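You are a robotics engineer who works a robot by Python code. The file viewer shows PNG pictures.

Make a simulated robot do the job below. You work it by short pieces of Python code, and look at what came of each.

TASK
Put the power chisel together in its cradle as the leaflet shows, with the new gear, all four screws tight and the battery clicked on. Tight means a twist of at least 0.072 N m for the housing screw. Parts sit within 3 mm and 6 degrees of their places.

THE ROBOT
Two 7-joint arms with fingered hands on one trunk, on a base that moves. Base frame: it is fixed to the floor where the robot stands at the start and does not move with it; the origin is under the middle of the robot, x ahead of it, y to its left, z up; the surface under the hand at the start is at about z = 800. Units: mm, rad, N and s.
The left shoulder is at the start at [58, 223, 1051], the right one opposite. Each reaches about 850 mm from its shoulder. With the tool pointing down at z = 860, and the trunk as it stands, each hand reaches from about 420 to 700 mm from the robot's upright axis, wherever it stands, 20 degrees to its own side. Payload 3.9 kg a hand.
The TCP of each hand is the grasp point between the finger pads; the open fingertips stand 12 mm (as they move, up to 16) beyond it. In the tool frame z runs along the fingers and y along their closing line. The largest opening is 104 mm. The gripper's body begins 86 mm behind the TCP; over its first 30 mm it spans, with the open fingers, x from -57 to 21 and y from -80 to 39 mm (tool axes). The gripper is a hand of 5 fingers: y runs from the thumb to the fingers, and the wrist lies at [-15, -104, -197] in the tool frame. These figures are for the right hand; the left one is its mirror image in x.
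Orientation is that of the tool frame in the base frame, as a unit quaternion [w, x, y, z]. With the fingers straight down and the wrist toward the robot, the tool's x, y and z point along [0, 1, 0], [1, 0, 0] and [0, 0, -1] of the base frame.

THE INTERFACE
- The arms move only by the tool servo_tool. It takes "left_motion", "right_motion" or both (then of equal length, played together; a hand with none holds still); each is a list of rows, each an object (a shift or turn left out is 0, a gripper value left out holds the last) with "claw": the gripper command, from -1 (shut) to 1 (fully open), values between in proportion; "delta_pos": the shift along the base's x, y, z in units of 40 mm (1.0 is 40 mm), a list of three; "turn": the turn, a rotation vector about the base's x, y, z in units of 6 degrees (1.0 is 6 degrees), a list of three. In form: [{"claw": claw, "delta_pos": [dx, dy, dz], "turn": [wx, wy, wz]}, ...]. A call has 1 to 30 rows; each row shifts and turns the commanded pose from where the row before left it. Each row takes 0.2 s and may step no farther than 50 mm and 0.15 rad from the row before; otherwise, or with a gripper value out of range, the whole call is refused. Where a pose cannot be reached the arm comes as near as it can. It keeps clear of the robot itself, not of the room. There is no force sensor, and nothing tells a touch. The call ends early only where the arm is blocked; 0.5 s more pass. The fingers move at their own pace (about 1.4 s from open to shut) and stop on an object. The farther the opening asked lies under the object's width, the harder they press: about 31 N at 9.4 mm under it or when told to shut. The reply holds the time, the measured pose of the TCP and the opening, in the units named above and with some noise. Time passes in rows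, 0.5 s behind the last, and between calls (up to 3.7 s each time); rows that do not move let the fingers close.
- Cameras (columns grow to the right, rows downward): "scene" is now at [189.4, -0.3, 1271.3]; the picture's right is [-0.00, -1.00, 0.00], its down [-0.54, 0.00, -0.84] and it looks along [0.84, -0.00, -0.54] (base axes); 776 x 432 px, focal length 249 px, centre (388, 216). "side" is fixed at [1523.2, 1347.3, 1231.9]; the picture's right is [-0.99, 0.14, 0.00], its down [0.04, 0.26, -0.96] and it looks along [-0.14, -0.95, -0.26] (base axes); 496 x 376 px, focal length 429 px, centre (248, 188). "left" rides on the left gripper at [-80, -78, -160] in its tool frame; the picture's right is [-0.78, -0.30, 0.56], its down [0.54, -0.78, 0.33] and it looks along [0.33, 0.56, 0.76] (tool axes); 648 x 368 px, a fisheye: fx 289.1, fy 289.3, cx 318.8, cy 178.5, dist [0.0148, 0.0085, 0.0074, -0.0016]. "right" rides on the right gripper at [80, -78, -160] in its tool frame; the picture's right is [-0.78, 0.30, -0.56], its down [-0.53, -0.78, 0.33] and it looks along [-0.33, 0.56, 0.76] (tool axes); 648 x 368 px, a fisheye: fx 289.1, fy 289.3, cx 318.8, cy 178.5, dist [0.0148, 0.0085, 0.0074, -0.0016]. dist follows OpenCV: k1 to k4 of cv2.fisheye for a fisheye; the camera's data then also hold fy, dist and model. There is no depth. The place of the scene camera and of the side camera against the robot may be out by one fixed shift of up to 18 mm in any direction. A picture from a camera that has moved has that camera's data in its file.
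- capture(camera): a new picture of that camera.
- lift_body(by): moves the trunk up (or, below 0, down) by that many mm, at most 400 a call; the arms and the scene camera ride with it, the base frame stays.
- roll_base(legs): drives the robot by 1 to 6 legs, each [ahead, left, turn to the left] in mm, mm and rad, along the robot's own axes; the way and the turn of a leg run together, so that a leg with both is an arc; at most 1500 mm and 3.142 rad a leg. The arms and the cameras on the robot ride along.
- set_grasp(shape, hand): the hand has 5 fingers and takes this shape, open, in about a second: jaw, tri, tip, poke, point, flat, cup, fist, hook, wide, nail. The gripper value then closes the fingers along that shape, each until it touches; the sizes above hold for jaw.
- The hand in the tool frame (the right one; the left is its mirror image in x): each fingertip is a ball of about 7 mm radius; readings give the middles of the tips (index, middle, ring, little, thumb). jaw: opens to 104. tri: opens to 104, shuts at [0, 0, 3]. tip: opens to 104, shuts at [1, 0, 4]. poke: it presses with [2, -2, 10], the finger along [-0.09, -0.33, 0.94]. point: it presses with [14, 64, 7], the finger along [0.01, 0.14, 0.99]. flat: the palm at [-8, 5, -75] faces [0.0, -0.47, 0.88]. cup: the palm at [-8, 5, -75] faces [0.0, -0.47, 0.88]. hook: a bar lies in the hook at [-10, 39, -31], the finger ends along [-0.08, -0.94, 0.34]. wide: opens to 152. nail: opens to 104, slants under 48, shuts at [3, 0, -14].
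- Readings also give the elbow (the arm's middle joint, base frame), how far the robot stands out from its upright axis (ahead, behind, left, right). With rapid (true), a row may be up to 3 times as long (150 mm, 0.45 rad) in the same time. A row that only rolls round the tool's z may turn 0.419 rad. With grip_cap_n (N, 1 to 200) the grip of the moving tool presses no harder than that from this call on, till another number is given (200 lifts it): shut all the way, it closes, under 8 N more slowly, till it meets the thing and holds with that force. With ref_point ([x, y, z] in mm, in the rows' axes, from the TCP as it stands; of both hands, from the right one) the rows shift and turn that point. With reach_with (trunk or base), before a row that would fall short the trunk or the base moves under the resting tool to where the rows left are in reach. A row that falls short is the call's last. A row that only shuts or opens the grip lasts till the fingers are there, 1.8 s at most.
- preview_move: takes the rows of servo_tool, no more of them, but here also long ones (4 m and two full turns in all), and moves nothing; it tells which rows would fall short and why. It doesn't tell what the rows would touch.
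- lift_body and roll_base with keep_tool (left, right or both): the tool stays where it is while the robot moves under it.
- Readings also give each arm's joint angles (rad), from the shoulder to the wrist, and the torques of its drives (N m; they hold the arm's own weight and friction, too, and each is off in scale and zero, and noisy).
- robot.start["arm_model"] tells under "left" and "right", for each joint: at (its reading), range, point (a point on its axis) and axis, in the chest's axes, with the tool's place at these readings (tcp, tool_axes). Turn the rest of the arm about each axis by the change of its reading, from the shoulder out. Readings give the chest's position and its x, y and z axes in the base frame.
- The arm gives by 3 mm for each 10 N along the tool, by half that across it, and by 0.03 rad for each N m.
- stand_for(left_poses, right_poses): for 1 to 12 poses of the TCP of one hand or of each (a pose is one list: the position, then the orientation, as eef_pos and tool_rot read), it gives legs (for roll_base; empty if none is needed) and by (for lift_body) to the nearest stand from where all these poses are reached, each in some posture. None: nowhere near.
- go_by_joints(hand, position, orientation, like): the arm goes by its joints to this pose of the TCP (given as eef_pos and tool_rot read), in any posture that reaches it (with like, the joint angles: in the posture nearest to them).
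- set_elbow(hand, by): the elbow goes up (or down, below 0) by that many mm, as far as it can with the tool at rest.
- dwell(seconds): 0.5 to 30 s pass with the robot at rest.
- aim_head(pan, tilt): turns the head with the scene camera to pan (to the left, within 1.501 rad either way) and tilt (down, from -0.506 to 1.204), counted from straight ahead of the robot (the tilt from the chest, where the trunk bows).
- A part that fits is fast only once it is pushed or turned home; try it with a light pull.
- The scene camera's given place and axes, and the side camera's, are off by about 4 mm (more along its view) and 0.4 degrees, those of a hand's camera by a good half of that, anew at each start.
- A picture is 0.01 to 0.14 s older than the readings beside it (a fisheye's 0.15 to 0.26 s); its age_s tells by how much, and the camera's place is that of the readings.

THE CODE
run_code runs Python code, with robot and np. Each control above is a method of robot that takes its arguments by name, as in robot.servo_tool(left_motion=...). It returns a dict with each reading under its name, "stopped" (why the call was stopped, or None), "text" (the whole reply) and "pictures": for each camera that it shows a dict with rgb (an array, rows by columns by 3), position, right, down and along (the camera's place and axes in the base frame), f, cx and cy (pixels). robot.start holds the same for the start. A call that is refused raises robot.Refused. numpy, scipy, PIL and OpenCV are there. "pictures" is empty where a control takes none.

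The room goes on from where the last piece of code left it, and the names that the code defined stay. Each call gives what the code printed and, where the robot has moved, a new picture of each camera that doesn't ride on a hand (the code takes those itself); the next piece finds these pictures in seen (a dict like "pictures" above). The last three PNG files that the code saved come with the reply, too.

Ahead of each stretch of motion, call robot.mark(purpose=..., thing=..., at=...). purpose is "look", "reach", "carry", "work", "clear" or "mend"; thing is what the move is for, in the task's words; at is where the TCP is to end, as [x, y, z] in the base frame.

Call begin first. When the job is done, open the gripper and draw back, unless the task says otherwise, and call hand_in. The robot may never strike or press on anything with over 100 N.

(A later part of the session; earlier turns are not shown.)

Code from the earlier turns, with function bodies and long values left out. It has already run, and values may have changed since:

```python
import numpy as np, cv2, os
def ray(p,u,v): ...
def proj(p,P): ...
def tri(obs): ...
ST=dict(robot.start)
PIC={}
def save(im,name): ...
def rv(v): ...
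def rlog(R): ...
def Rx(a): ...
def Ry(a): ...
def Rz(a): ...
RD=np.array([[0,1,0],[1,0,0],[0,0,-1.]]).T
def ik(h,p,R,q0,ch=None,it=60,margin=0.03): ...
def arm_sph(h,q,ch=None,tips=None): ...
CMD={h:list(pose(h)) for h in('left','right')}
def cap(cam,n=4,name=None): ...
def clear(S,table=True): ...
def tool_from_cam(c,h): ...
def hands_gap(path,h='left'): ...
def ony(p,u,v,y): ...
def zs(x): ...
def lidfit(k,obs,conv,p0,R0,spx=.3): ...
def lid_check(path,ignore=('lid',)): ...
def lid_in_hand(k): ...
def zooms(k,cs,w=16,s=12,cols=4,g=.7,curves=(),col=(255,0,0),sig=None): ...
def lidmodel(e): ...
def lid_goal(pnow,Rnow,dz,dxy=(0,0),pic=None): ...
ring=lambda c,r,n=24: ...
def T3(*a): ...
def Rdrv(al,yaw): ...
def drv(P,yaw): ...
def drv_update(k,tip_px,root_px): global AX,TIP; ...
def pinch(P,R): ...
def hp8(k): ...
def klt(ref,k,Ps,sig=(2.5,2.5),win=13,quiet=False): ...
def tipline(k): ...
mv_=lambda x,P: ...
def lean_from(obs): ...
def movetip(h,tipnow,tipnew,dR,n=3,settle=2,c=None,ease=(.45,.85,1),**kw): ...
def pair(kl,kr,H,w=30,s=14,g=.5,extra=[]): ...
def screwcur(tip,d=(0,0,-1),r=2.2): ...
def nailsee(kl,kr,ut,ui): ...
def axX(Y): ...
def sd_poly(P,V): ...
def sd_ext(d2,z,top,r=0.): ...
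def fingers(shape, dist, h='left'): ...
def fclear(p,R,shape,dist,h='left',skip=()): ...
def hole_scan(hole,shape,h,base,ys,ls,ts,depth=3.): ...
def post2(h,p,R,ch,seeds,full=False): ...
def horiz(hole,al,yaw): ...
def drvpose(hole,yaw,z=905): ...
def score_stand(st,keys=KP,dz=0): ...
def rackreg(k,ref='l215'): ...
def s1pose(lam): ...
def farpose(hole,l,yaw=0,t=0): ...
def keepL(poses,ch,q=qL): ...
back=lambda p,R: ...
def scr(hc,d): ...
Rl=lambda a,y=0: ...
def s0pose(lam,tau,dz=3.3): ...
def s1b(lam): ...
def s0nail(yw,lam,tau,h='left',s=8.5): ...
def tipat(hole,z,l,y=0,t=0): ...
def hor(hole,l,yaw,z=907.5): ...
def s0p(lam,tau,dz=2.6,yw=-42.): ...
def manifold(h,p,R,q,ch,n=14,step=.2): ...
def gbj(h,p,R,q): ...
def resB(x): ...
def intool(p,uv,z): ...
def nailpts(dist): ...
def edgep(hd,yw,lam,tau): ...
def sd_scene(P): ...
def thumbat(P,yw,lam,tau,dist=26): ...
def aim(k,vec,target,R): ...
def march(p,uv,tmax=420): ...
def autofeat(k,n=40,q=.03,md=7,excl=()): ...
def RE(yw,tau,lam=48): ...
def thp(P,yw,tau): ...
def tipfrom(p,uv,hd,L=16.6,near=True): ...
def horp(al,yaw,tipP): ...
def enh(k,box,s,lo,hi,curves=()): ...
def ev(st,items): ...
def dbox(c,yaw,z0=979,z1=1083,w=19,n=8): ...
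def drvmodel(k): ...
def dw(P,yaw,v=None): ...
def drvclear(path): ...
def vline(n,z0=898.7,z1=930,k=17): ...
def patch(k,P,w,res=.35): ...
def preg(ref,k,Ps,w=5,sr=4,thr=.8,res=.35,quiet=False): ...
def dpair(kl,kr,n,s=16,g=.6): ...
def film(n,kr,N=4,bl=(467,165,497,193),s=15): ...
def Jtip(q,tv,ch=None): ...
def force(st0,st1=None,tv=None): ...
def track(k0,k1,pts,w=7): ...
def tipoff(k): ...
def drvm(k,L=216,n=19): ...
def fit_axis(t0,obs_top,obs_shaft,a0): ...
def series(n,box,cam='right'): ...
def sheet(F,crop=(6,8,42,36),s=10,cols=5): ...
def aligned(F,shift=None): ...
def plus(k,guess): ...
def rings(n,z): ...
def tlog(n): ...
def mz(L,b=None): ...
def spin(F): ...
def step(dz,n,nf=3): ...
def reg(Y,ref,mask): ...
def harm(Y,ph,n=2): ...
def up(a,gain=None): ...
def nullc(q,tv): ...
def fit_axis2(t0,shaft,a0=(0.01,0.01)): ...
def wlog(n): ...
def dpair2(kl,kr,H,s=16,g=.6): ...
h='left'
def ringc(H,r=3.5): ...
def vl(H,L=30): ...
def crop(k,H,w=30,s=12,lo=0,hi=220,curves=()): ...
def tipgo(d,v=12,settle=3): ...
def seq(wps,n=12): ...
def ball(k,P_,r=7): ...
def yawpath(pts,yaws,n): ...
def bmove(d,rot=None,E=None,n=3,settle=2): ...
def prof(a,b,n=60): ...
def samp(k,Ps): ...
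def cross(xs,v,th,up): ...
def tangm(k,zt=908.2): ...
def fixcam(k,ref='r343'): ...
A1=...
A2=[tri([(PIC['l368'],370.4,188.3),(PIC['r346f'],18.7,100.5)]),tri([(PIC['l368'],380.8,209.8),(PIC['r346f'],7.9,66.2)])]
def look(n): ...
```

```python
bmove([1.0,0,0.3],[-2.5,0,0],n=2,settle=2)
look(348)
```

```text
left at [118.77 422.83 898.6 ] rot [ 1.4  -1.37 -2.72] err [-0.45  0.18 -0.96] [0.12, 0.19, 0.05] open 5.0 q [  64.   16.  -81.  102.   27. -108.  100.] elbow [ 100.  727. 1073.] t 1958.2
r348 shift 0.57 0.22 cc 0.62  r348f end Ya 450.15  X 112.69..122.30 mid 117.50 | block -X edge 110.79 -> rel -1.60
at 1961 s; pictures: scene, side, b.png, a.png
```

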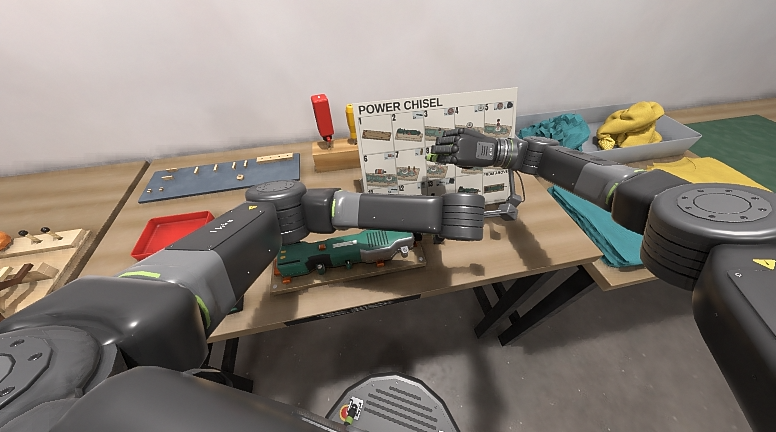

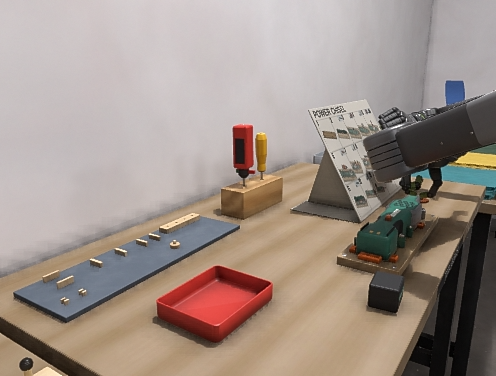

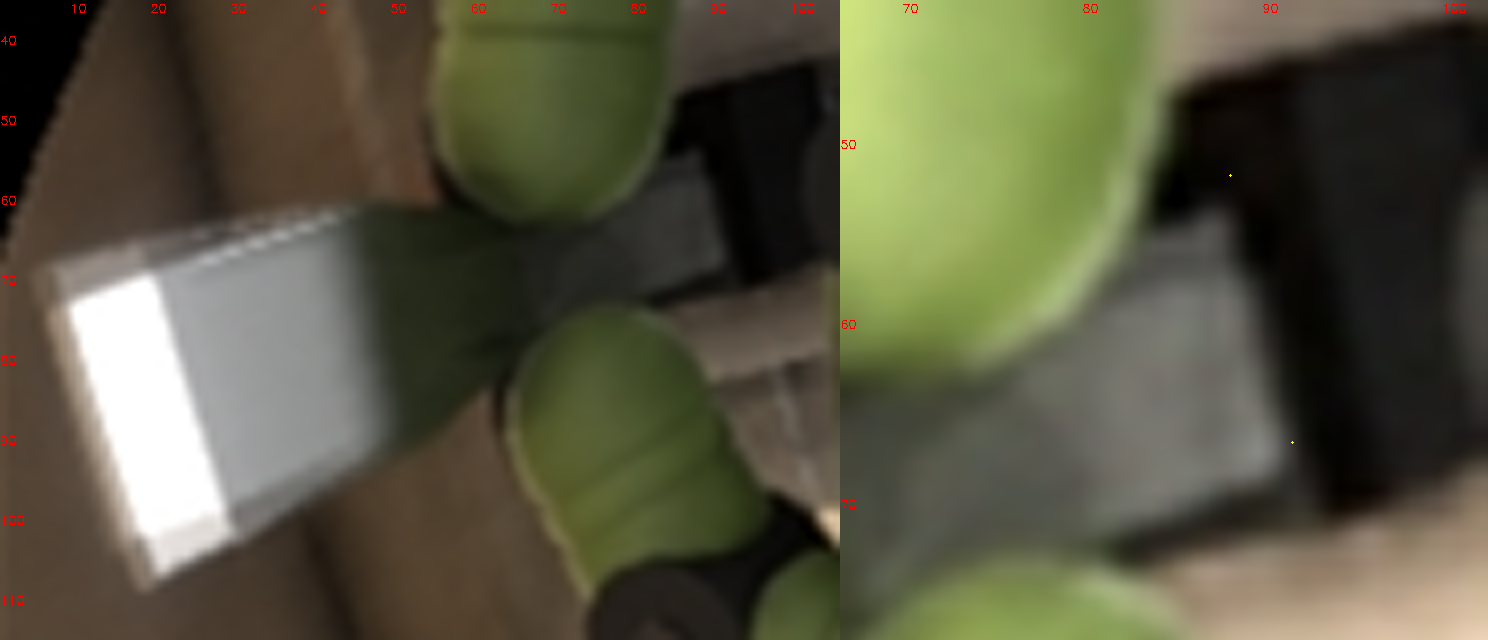

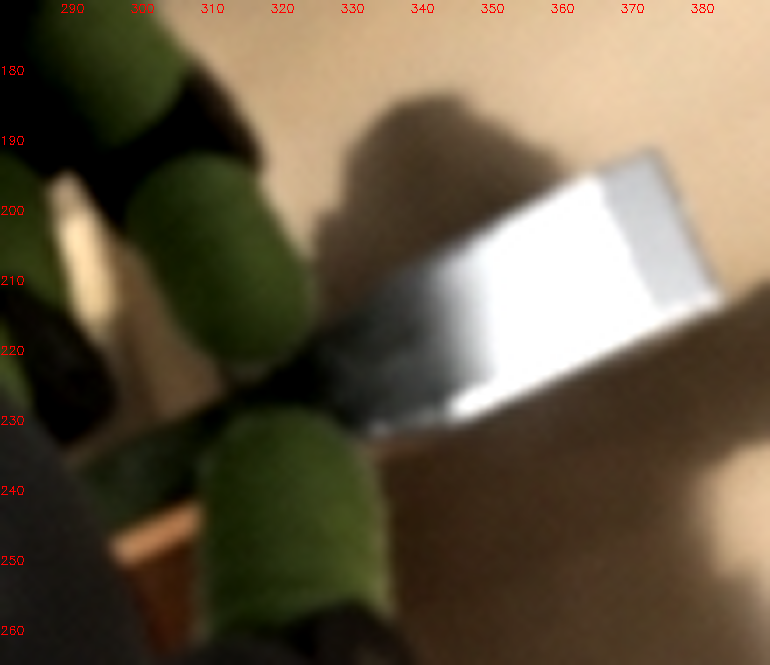

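```python
ims=[]
for i in range(4):
    cap('right',1,'r349_%d'%i); k=fixcam('r349_%d'%i); tangm(k); ims.append(enh(k,(0,35,105,115),7,0,200))
save(np.vstack([np.hstack(ims[:2]),np.hstack(ims[2:])]),'b.png')
cap('left',1,'l371'); save(enh('l371',(280,170,390,265),7,20,200),'a.png')
```

```text
r349_0 shift 0.65 0.32 cc 0.58  r349_0f end Ya 453.33  X 113.86..123.50 mid 118.68 | block -X edge nan -> rel nan
r349_1 shift 0.66 0.34 cc 0.59  r349_1f end Ya 453.30  X 113.85..123.46 mid 118.65 | block -X edge nan -> rel nan
r349_2 shift 0.62 0.33 cc 0.58  r349_2f end Ya 453.38  X 113.85..nan mid nan | block -X edge nan -> rel nan
r349_3 shift 0.61 0.37 cc 0.59  r349_3f end Ya 453.37  X 113.84..123.41 mid 118.63 | block -X edge nan -> rel nan
at 1966 s; pictures: b.png, a.png
```

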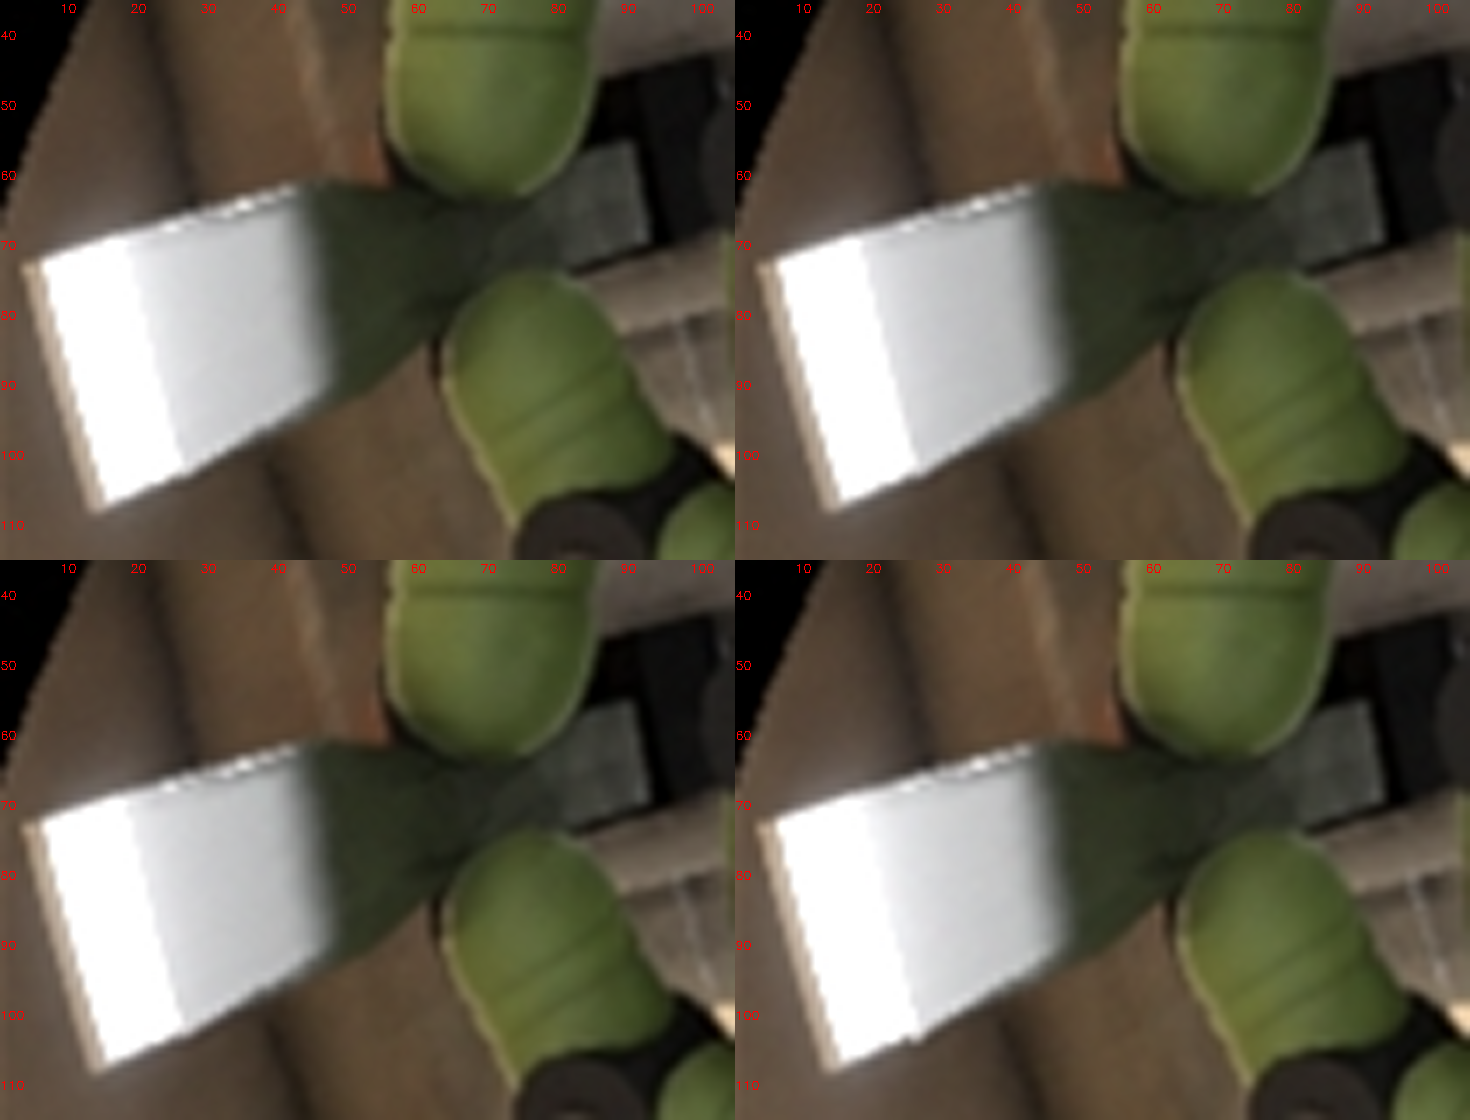

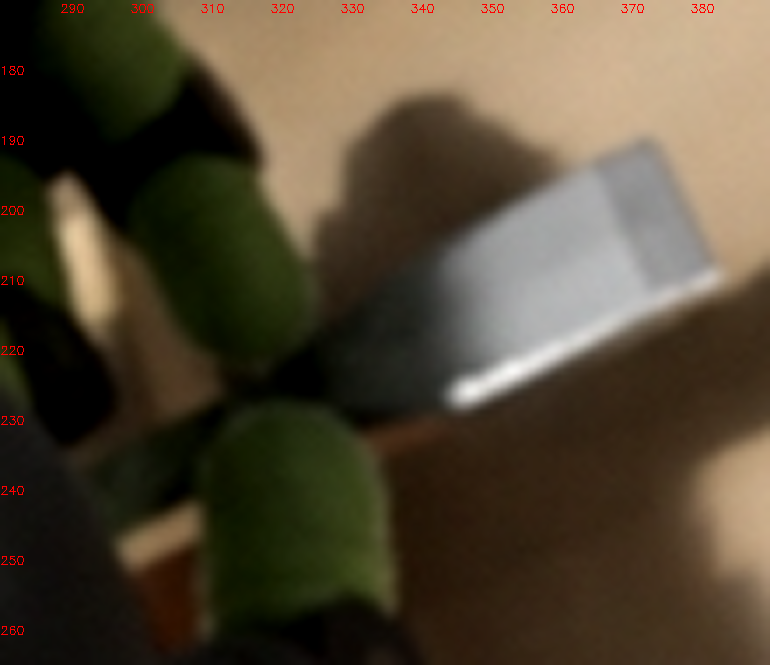

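```python
from scipy.optimize import least_squares
MB=np.array([[-7.85,-70,0.6],[7.85,-70,0.6],[-4.75,0,3],[4.75,0,3]])
def bfit(kr,ruv,kl,luv,quiet=False):
    def res(x):
        R_=rv(np.radians(x[3:6])); P=x[:3]+MB@R_.T
        r=list(((proj(PIC[kr],P)-np.array(ruv))/0.3).ravel())
        r+=list(((proj(PIC[kl],P[:2]-x[6:9])-np.array(luv))/0.4).ravel())
        r+=list((x[6:9]-LOFF)/0.5)
        return r
    o=least_squares(res,np.r_[116,449,905,0,0,0,LOFF])
    if not quiet: print('end',o.x[:3].round(2),'pitch,roll,yaw',o.x[3:6].round(1),'loff',o.x[6:].round(1),'rms',np.sqrt(np.mean(o.fun**2)).round(2))
    return o.x
LOFF=np.zeros(3)
x=bfit('r346f',[(7.9,66.2),(18.7,100.5),(87.9,51.3),(91.6,65.7)],'l368',[(380.8,209.8),(370.4,188.3)])
x=bfit('r343f',[(2.7,73.7),(14,109.7),(81.1,53.8),(84.8,69.0)],'l367',[(376.2,205.5),(365.3,185.7)])
x=bfit('r347f',[(3.3,70.5),(13.8,104.7),(86.1,50.6),(89.4,65.5)],'l369',[(381.7,207),(370.6,187)])
x=bfit('r349_3f',[(5.7,72),(15,107.3),(90.5,54.7),(93.2,69.5)],'l371',[(383,209),(372.8,189.3)])
for k in ('l368','l369','l371'): print(k,tool_from_cam(PIC[k],'left')[0])
save(np.hstack([enh('r349_3f',(0,60,30,115),14,0,255),enh('r349_3f',(70,40,110,80),14,0,90)[:560].repeat(1,0) if False else cv2.resize(enh('r349_3f',(70,40,110,80),14,0,90),(770,770))]),'b.png')
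```

```text
end [116.07 450.59 905.7 ] pitch,roll,yaw [ 3.8 -2.  -1.8] loff [0.5 0.3 0.4] rms 0.46
end [116.23 442.04 904.72] pitch,roll,yaw [0.3 0.9 0. ] loff [0.3 0.7 0.5] rms 0.77
end [115.24 449.29 905.05] pitch,roll,yaw [ 5.2  0.7 -0.2] loff [0.4 0.4 0.3] rms 0.55
end [118.33 448.08 907.89] pitch,roll,yaw [ 6.4  2.7 -1.8] loff [0.4 0.3 0.3] rms 0.47
l368 [118.03 423.4  898.89]
l369 [118.05 422.84 897.01]
l371 [118.96 421.29 900.53]
at 1966 s; pictures: b.png
```

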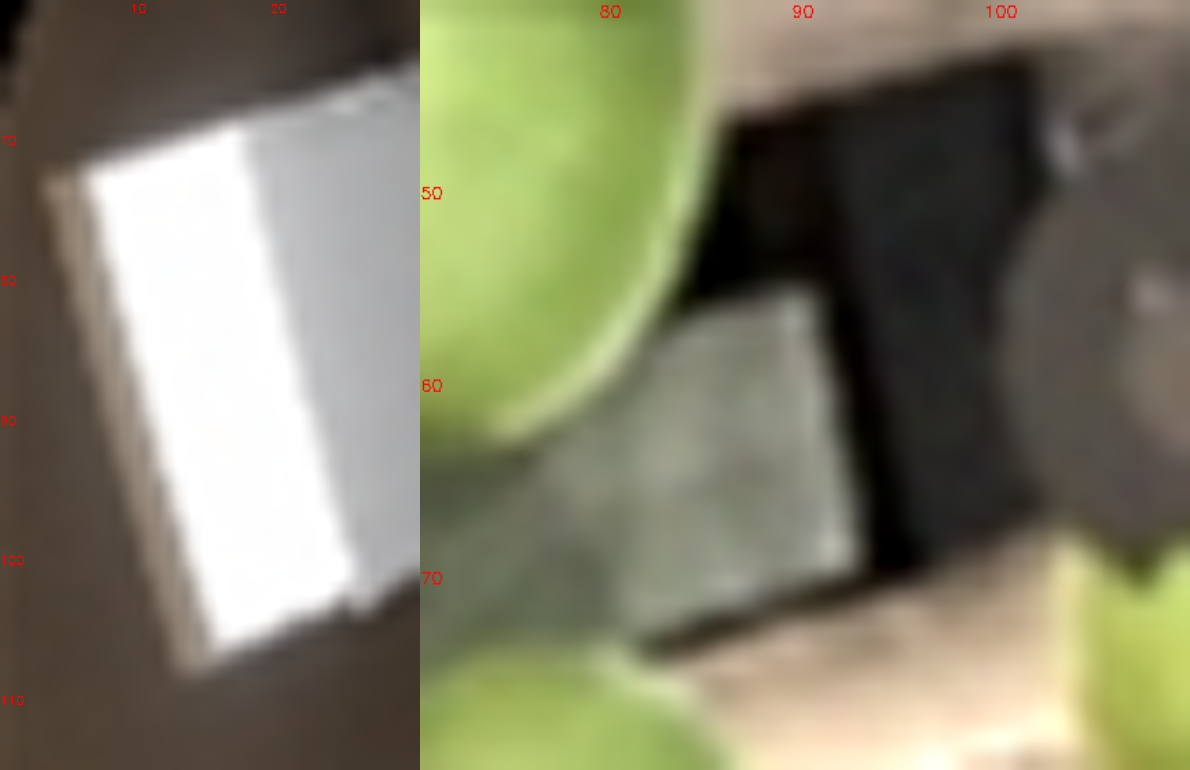

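```python
xb=x.copy()
LC=np.array([-4.7,0,-3.])
def bgo(xb,corner,Rb_,n=4,settle=2,do=True):
    Rc_=rv(np.radians(xb[3:6])); C0_=xb[:3]+Rc_@LC
    rot=np.degrees(rlog(Rb_@Rc_.T))
    E=C0_-BOFF
    print('corner now',C0_.round(2),'move',(np.array(corner)-C0_).round(2),'rot',rot.round(1))
    if do: bmove(np.array(corner)-C0_,rot,E=E,n=n,settle=settle)
BOFF=np.array([0.8,0,0.3])
Rb_=Rz(-11)@Rx(15)@Ry(1.8)
print(np.degrees(rlog(Rb_)).round(1))
Rc_=rv(np.radians(xb[3:6])); Rn_=Rb_@Rc_.T@CMD[h][1]
qq,e1,e2=ik(h,CMD[h][0]+[-6,0,-7],Rn_,np.array(ST['left_joint angles'])); print(np.degrees(qq).round(),e1,clear(arm_sph(h,qq)))
print(hands_gap([(CMD[h][0]+[-6,0,-7],Rn_,-1)],h))
```

```text
[ 15.1   0.3 -10.7]
[  66.   14.  -86.  100.   28. -107.   91.] 0.005956974173820816 {'leaf': (75.0, 2), 'wall': (489.0, 33), 'block': (328.0, 11), 'tools': (333.0, 33), 'bin': (460.0, 3), 'cradle': (25.0, 16), 'bat': (167.0, 33), 'red': (268.0, 33), 'works': (32.0, 12), 'btn': (93.0, 34), 'table': (38.0, 0)}
71
at 1966 s; pictures: none, as the robot has not moved
```

```python
bgo(xb,[112.7,448.4,902.9],Rb_,n=6,settle=3)
def look(n,nf=2):
    cap('right',nf,'r%d'%n); cap('left',1,'l%d'%(n+22))
    k=fixcam('r%d'%n); print()
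    a=enh(k,(0,15,105,95),8,0,200); b=enh(k,(66,42,102,78),18,0,90,[np.array([[111.35,450.2,908.4],[121.25,450.2,908.4],[111.35,450.2,901.6],[121.25,450.2,901.6]])])[:640]
    save(np.hstack([a,b]),'b.png')
    save(enh('l%d'%(n+22),(280,170,390,265),9,20,200),'a.png')
look(350)
```

```text
corner now [113.5  448.55 905.14] move [-0.8  -0.15 -2.24] rot [ 8.5 -2.  -9.2]
left at [113.99 422.15 891.9 ] rot [  9.77  -3.21 -11.73] err [-0.5  -0.68 -1.72] [0.04, 0.19, 0.38] open 4.3 q [  66.   14.  -85.  100.   28. -107.   91.] elbow [ 103.  712. 1082.] t 1970.2
r350 shift -0.05 -0.19 cc 0.70
at 1972 s; pictures: scene, side, b.png, a.png
```

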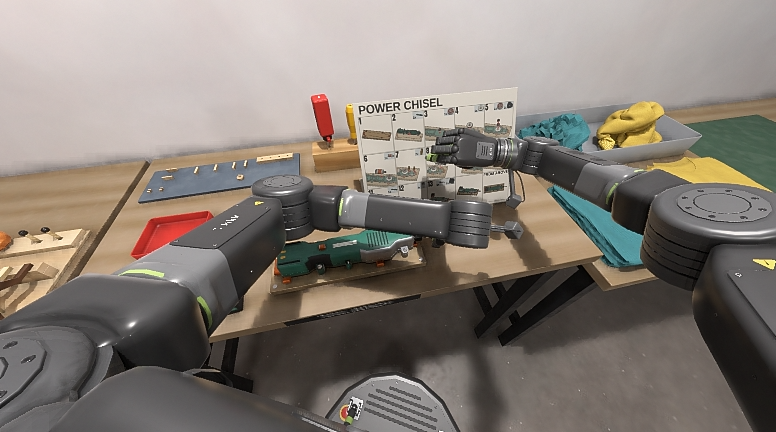

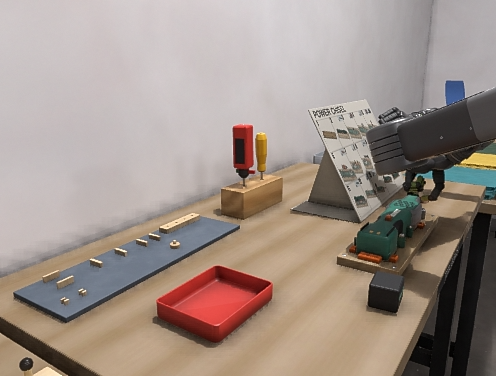

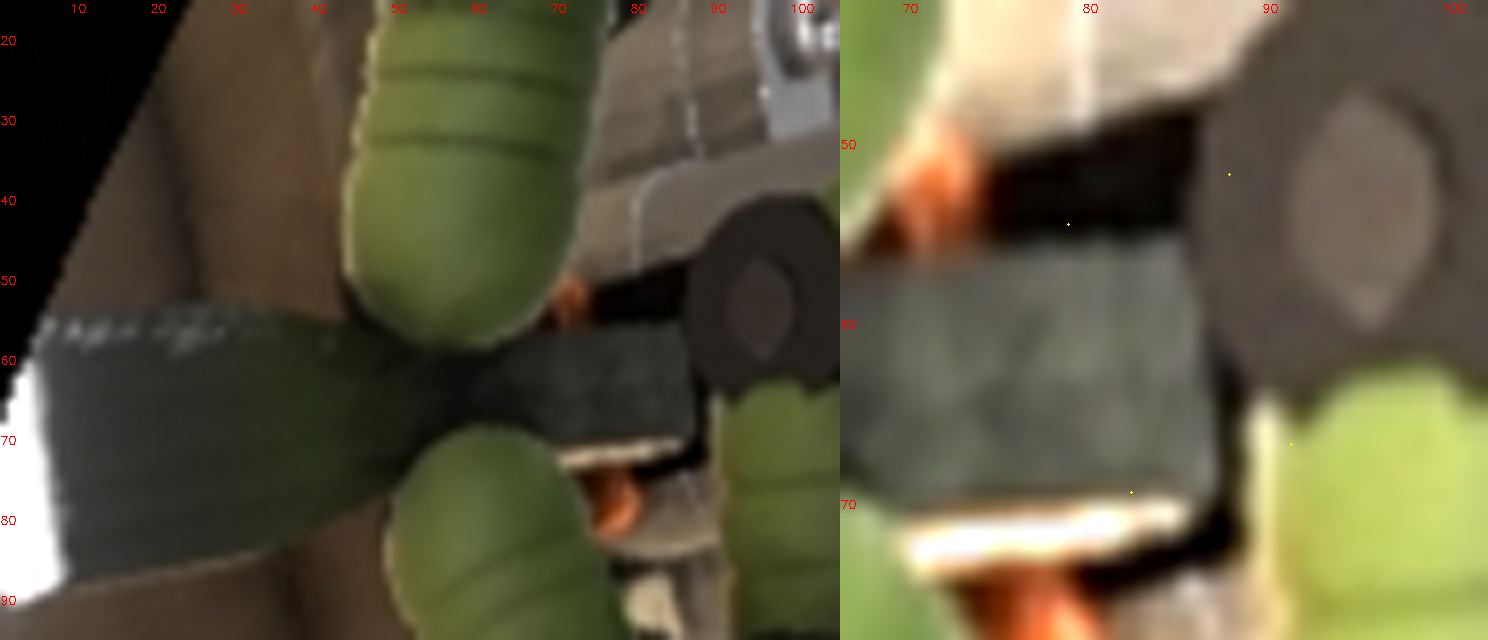

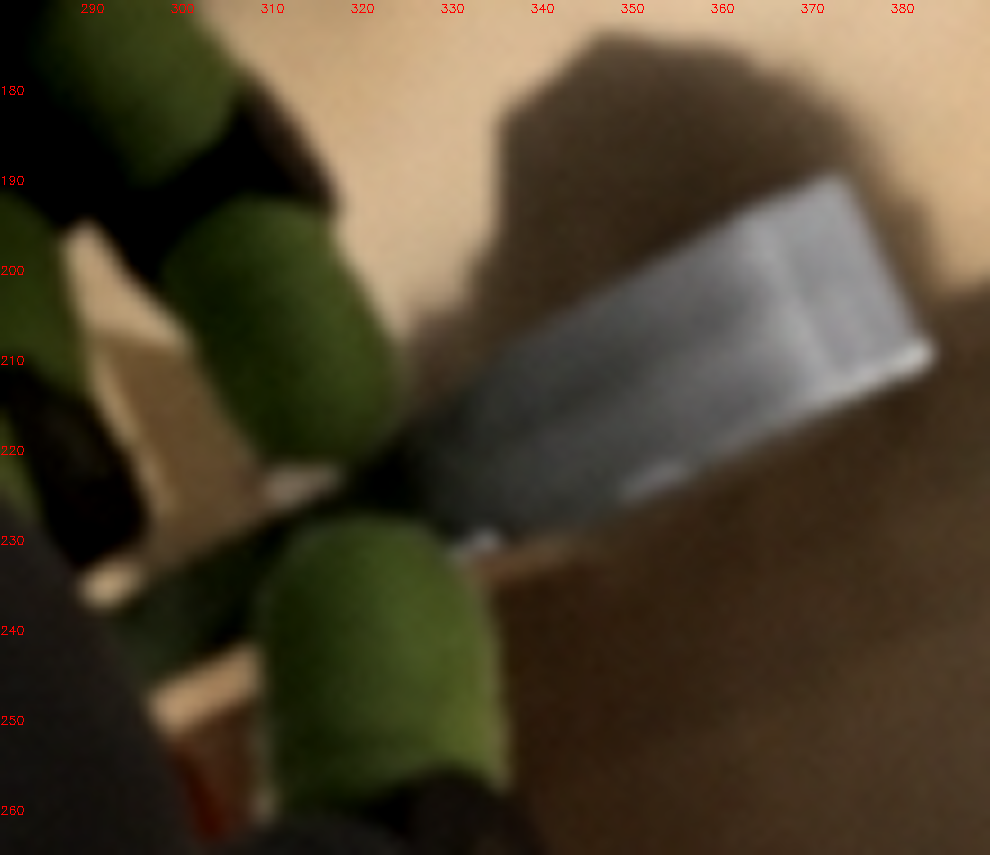

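```python
Rc_=rv(np.radians(xb[3:6]))
def bev(xb,k,uv,c=1.6):
    Rc_=rv(np.radians(xb[3:6])); o,d=ray(PIC[k],*uv) if isinstance(ray(PIC[k],*uv),tuple) else (PIC[k]['position'],ray(PIC[k],*uv))
    o=Rc_.T@(o-xb[:3]); d=Rc_.T@d; t=(c-o[2])/d[2]; return o+t*d
BV=np.array([bev(xb,'r349_3f',(17.3,69)),bev(xb,'r349_3f',(25.7,101.8))]); print(BV.round(1))
def bfit2(kr,rend,rbev,kl,ltip,prior,quiet=False):
    def res(x):
        R_=rv(np.radians(x[3:6])); P=x[:3]+MB@R_.T; Bv=x[:3]+BV@R_.T
        r=list(((proj(PIC[kr],P[2:])-np.array(rend))/0.3).ravel())
        for i,b in enumerate(rbev):
            if b is not None: r+=list((proj(PIC[kr],Bv[i:i+1])[0]-b)/0.4)
        r+=list(((proj(PIC[kl],P[:2]-x[6:9])-np.array(ltip))/0.4).ravel())
        r+=list((x[6:9]-[.4,.35,.35])/0.5)+list((x[3:6]-prior[0])/prior[1])
        return r
    o=least_squares(res,np.r_[116,449,905,prior[0],0,0,0]); x=o.x
    print('end',x[:3].round(2),'pitch,roll,yaw',x[3:6].round(1),'loff',x[6:].round(1),'rms',np.sqrt(np.mean(o.fun**2)).round(2),'corner',(x[:3]+rv(np.radians(x[3:6]))@LC).round(2))
    return x
xb2=bfit2('r350f',[(85.7,54.7),(87,69.5)],[None,(8.3,87.7)],'l372',[(383.3,209),(373,189.3)],(np.array([15.1,0.3,-10.7]),0.5))
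print(tool_from_cam(PIC['l372'],'left')[0],CMD[h][0])
save(enh('r350f',(0,45,40,95),14,0,160),'b.png')
```

```text
[[ -7.6 -63.5   1.6]
 [  7.5 -63.4   1.6]]
end [117.65 450.49 903.31] pitch,roll,yaw [12.6  0.2 -9.4] loff [1.3 2.4 1.6] rms 2.34 corner [113.06 451.9  900.48]
[114.82 421.98 893.63] [114.5  422.83 893.62]
at 1972 s; pictures: b.png
```

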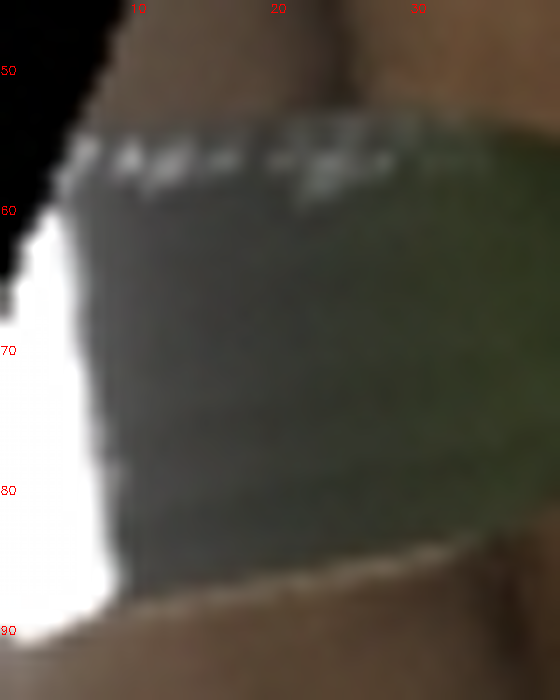

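```python
xe=np.r_[np.array([112.7,448.4,902.9])-Rb_@LC,np.degrees(rlog(Rb_))]
def bmodel(x):
    R_=rv(np.radians(x[3:6]))
    pts=np.vstack([MB,BV,[[-4.7,0,-3],[4.7,0,-3],[-4.75,-30,3],[4.75,-30,3],[4.75,-10,3],[4.75,-10,-3],[-4.75,-10,3],[-8,-44,2.4],[8,-44,2.4]]])
    return x[:3]+pts@R_.T
print(proj(PIC['r350f'],bmodel(xe)).round(1)[:8].tolist(), proj(PIC['l372'],bmodel(xe)[:2]-[.4,.35,.35]).round(1))
save(np.vstack([enh('r350f',(0,40,105,95),12,0,140,[bmodel(xe)]),enh('r349_3f',(0,50,105,110),12,0,200,[bmodel(xb)])]),'b.png')
```

```text
[[-17.3, 53.9], [-12.0, 89.2], [86.2, 54.0], [88.0, 69.0], [-4.1, 53.0], [0.8, 85.9], [79.6, 56.4], [81.4, 71.0]] [[383.5 209.5]
 [373.9 189.2]]
at 1972 s; pictures: b.png
```

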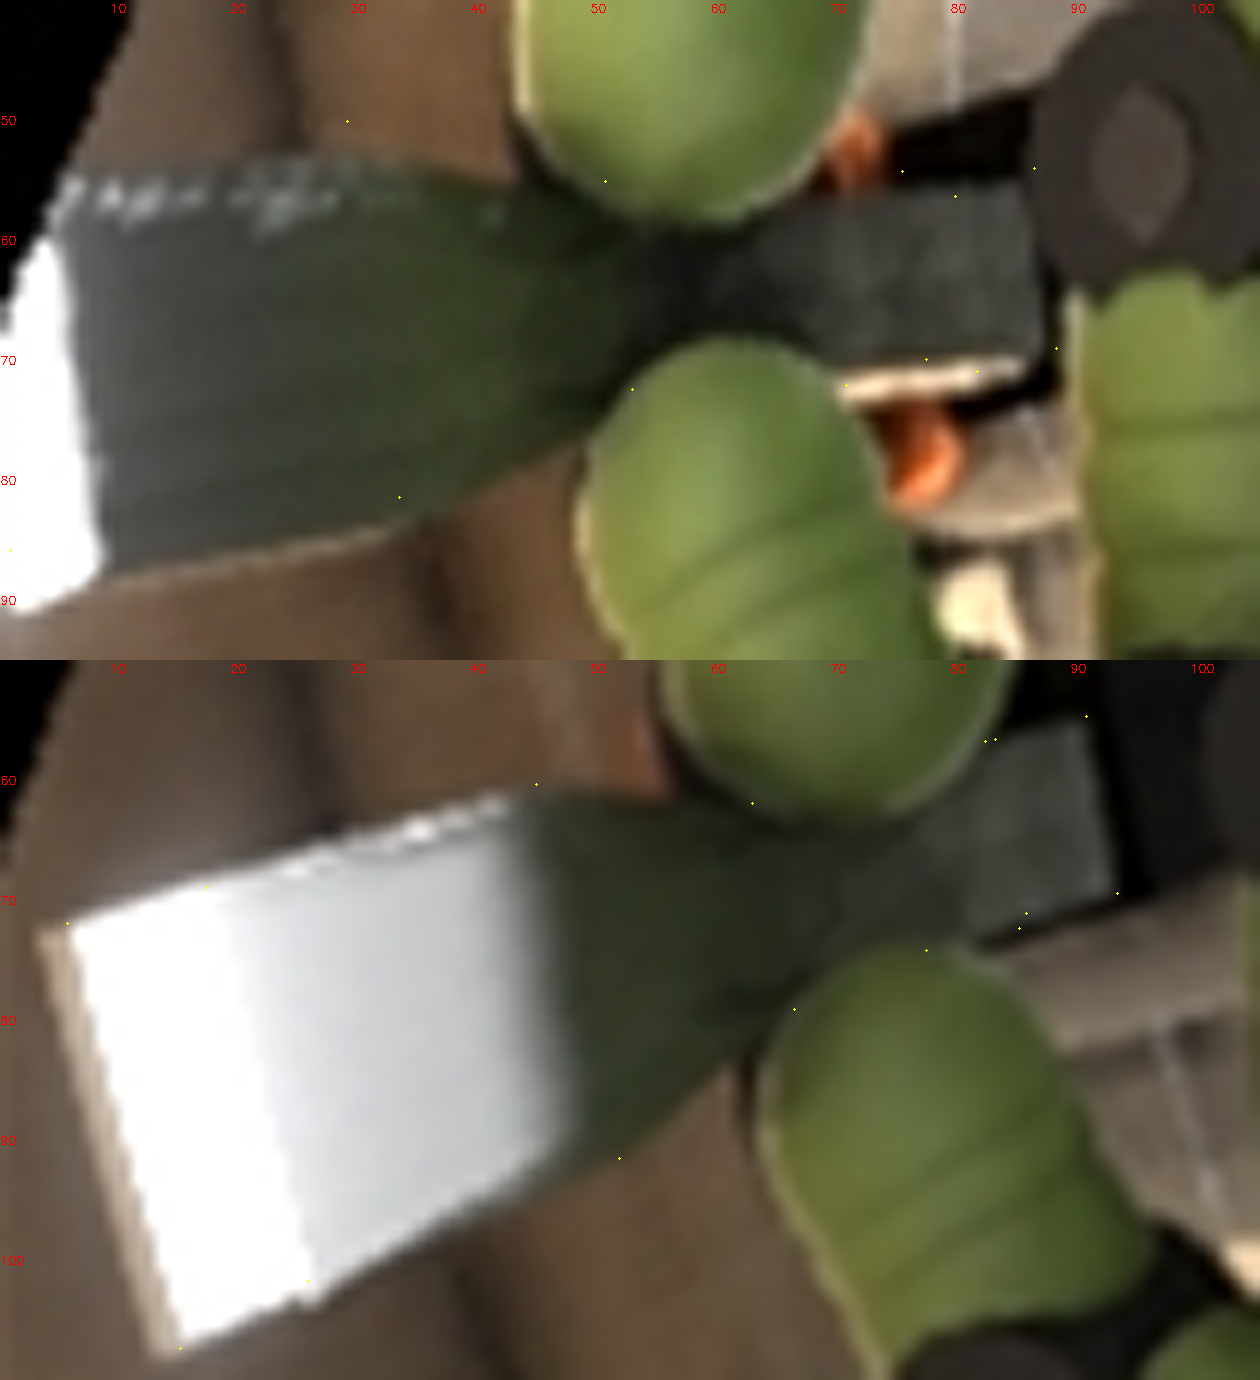

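```python
xb2=bfit2('r350f',[(85.7,54.9),(87,69.7)],[(4.3,55.0),(8.3,87.7)],'l372',[(383.3,209),(373,189.3)],(np.array([11,0.3,-9]),5.))
cap('right',2,'r351'); cap('left',2,'l373'); cap('scene',3,'s50'); fixcam('r351')
save(np.vstack([enh('r351f',(0,40,105,95),12,0,140,[bmodel(xb2)]),cv2.resize(enh('s50',(405,222,445,252),20,0,130),(1260,945))[100:700]]),'b.png')
save(np.hstack([enh('l371',(280,170,390,265),7,10,150,[bmodel(xb)-[.4,.35,.35]]),enh('l373',(280,170,390,265),7,10,150,[bmodel(xb2)-[.4,.35,.35]])]),'a.png')
```

```text
end [117.49 450.07 903.19] pitch,roll,yaw [10.9  3.9 -8.8] loff [2.4 2.  2.1] rms 1.7 corner [112.7  451.33 900.64]
r351 shift -0.06 -0.21 cc 0.69
at 1977 s; pictures: b.png, a.png
```

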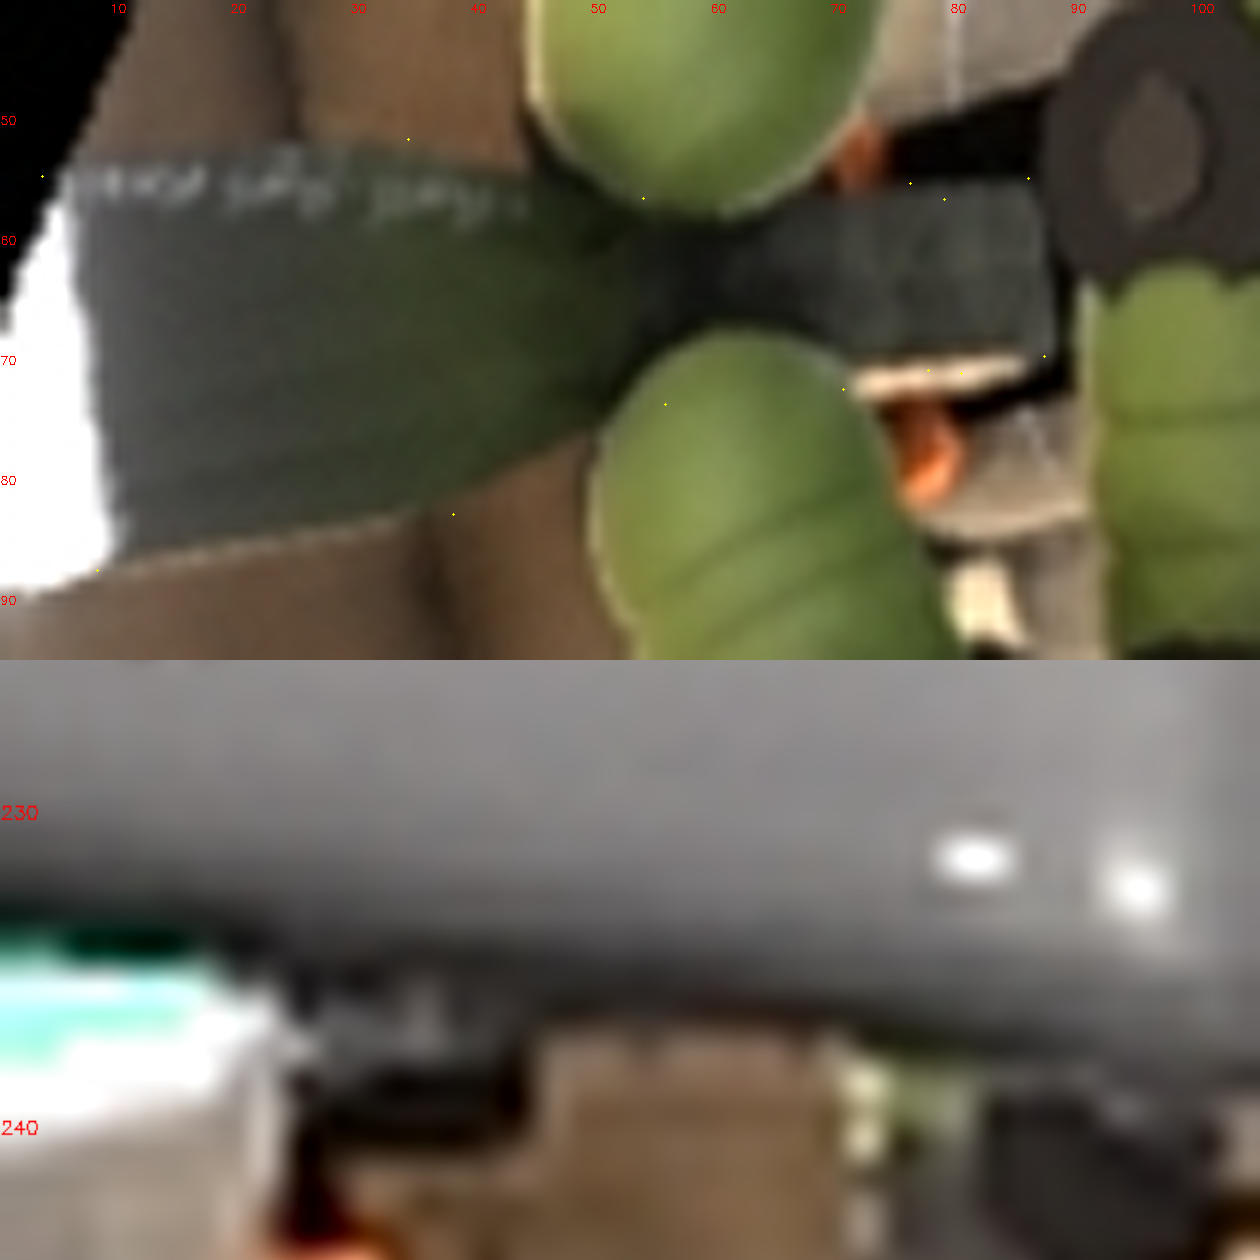

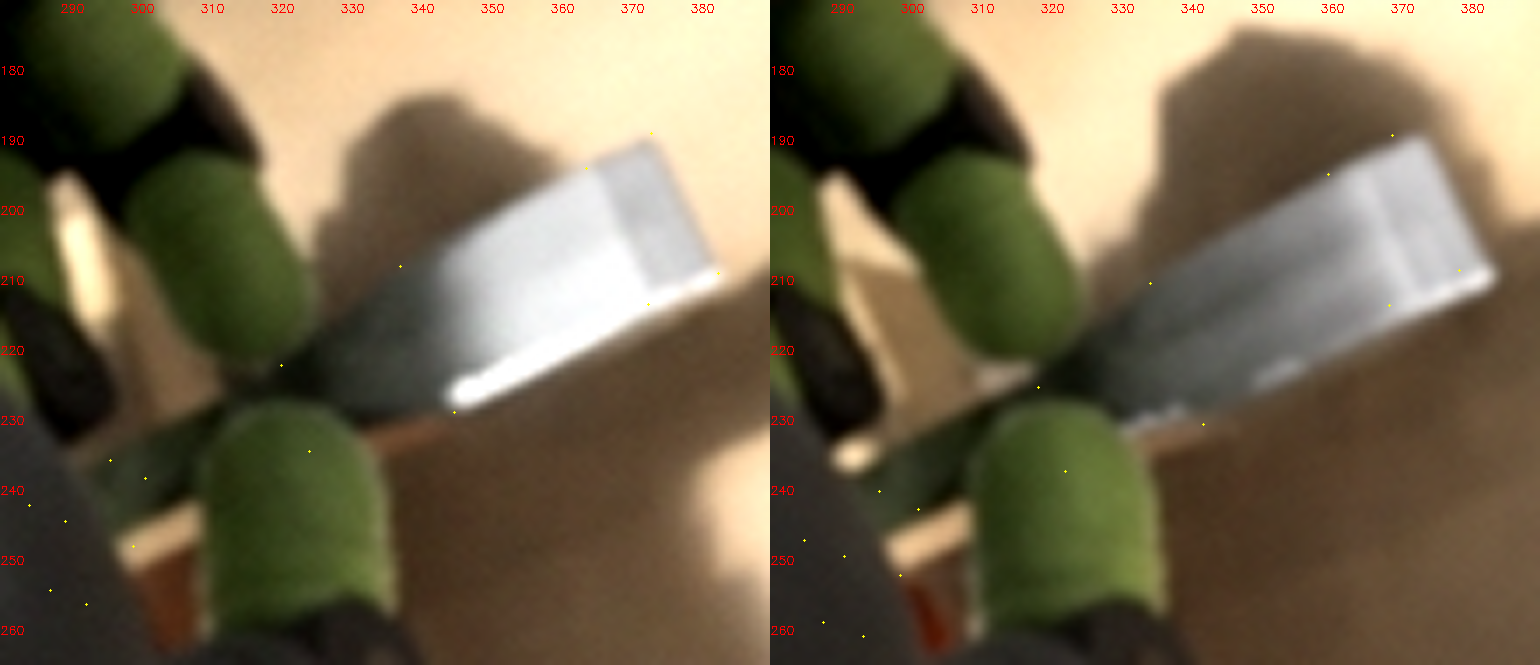

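```python
ft=np.array(ST['left_fingertips']); print(ft)
ims=[]
for kr,kl in (('r343f','l367'),('r349_3f','l371'),('r351f','l373')):
    pt,Rt=tool_from_cam(PIC[kl],'left'); print(pt,np.degrees(rlog(Rt@RD.T)).round(2))
    ims.append(enh(kr,(30,25,110,100),7,0,140,[ball(kr,pt+Rt@np.array([-3.3,8.0,-14.8])),ball(kr,pt+Rt@np.array([-3,-12,-15.4]))]))
save(np.hstack(ims),'b.png')
print(PIC['r351']['position'],PIC['r343']['position'],PIC['r351']['along'],PIC['r343']['along'])
```

```text
[[ -4.4   8.9 -13.1]
 [  8.   -4.  -53. ]
 [ 24.8  -6.  -61.4]
 [ 37.5  -6.6 -66.4]
 [ -2.9 -13.2 -15.7]]
[118.87 413.68 898.39] [ 3.78 -1.42 -2.78]
[118.96 421.29 900.53] [ 1.59 -1.32 -2.59]
[116.15 422.18 893.73] [  9.8   -3.06 -12.08]
[ 112.38  262.67 1000.62] [ 112.38  262.67 1000.62] [0.53 0.81 0.23] [0.53 0.81 0.23]
at 1977 s; pictures: b.png
```

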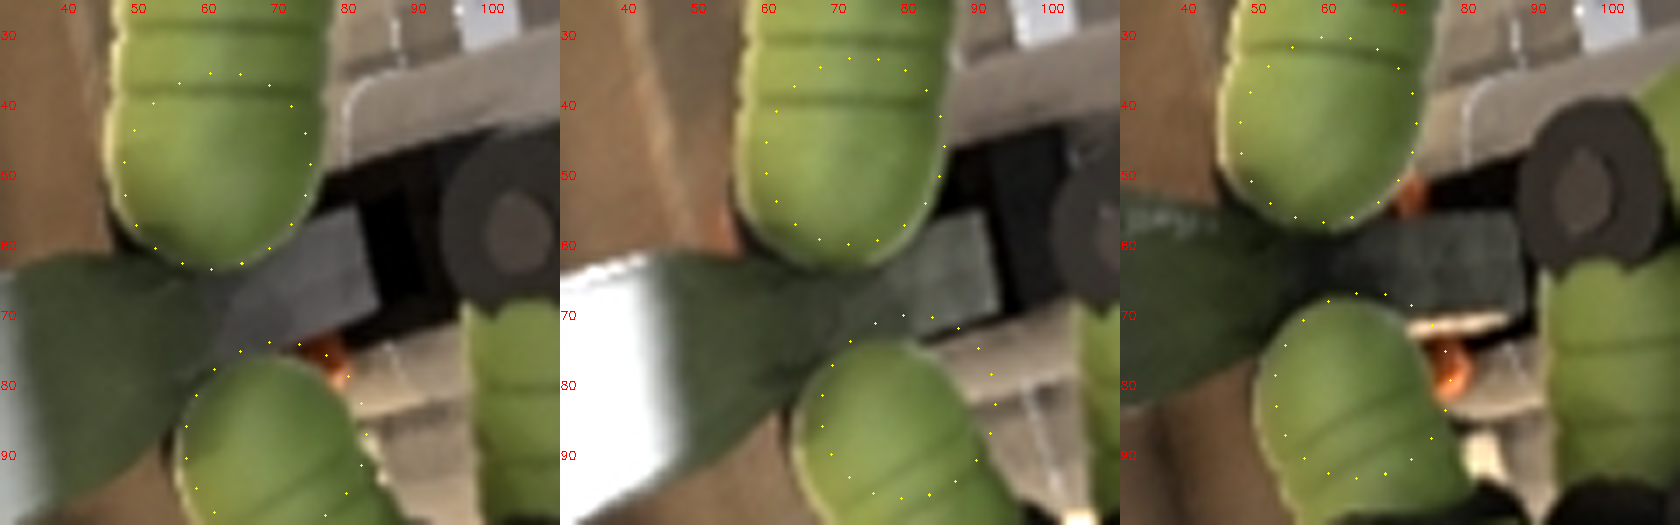

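```python
print([np.round(ony(PIC['r351f'],u,v,y),2).tolist() for u,v,y in [(86.3,54.6,447.8),(87.8,69.3,446.4)]])
bmove([0,1.8,0.4],n=2,settle=2)
look(352)
```

```text
[[112.89, 447.8, 908.2], [122.07, 446.4, 907.54]]
left at [114.16 424.05 893.6 ] rot [  9.77  -3.21 -12.09] err [-0.34 -0.57 -0.42] [0.05, 0.22, 0.02] open 4.3 q [  66.   14.  -85.  101.   28. -107.   91.] elbow [ 106.  714. 1081.] t 1980.2
r352 shift -0.06 -0.23 cc 0.70
at 1982 s; pictures: scene, side, b.png, a.png
```

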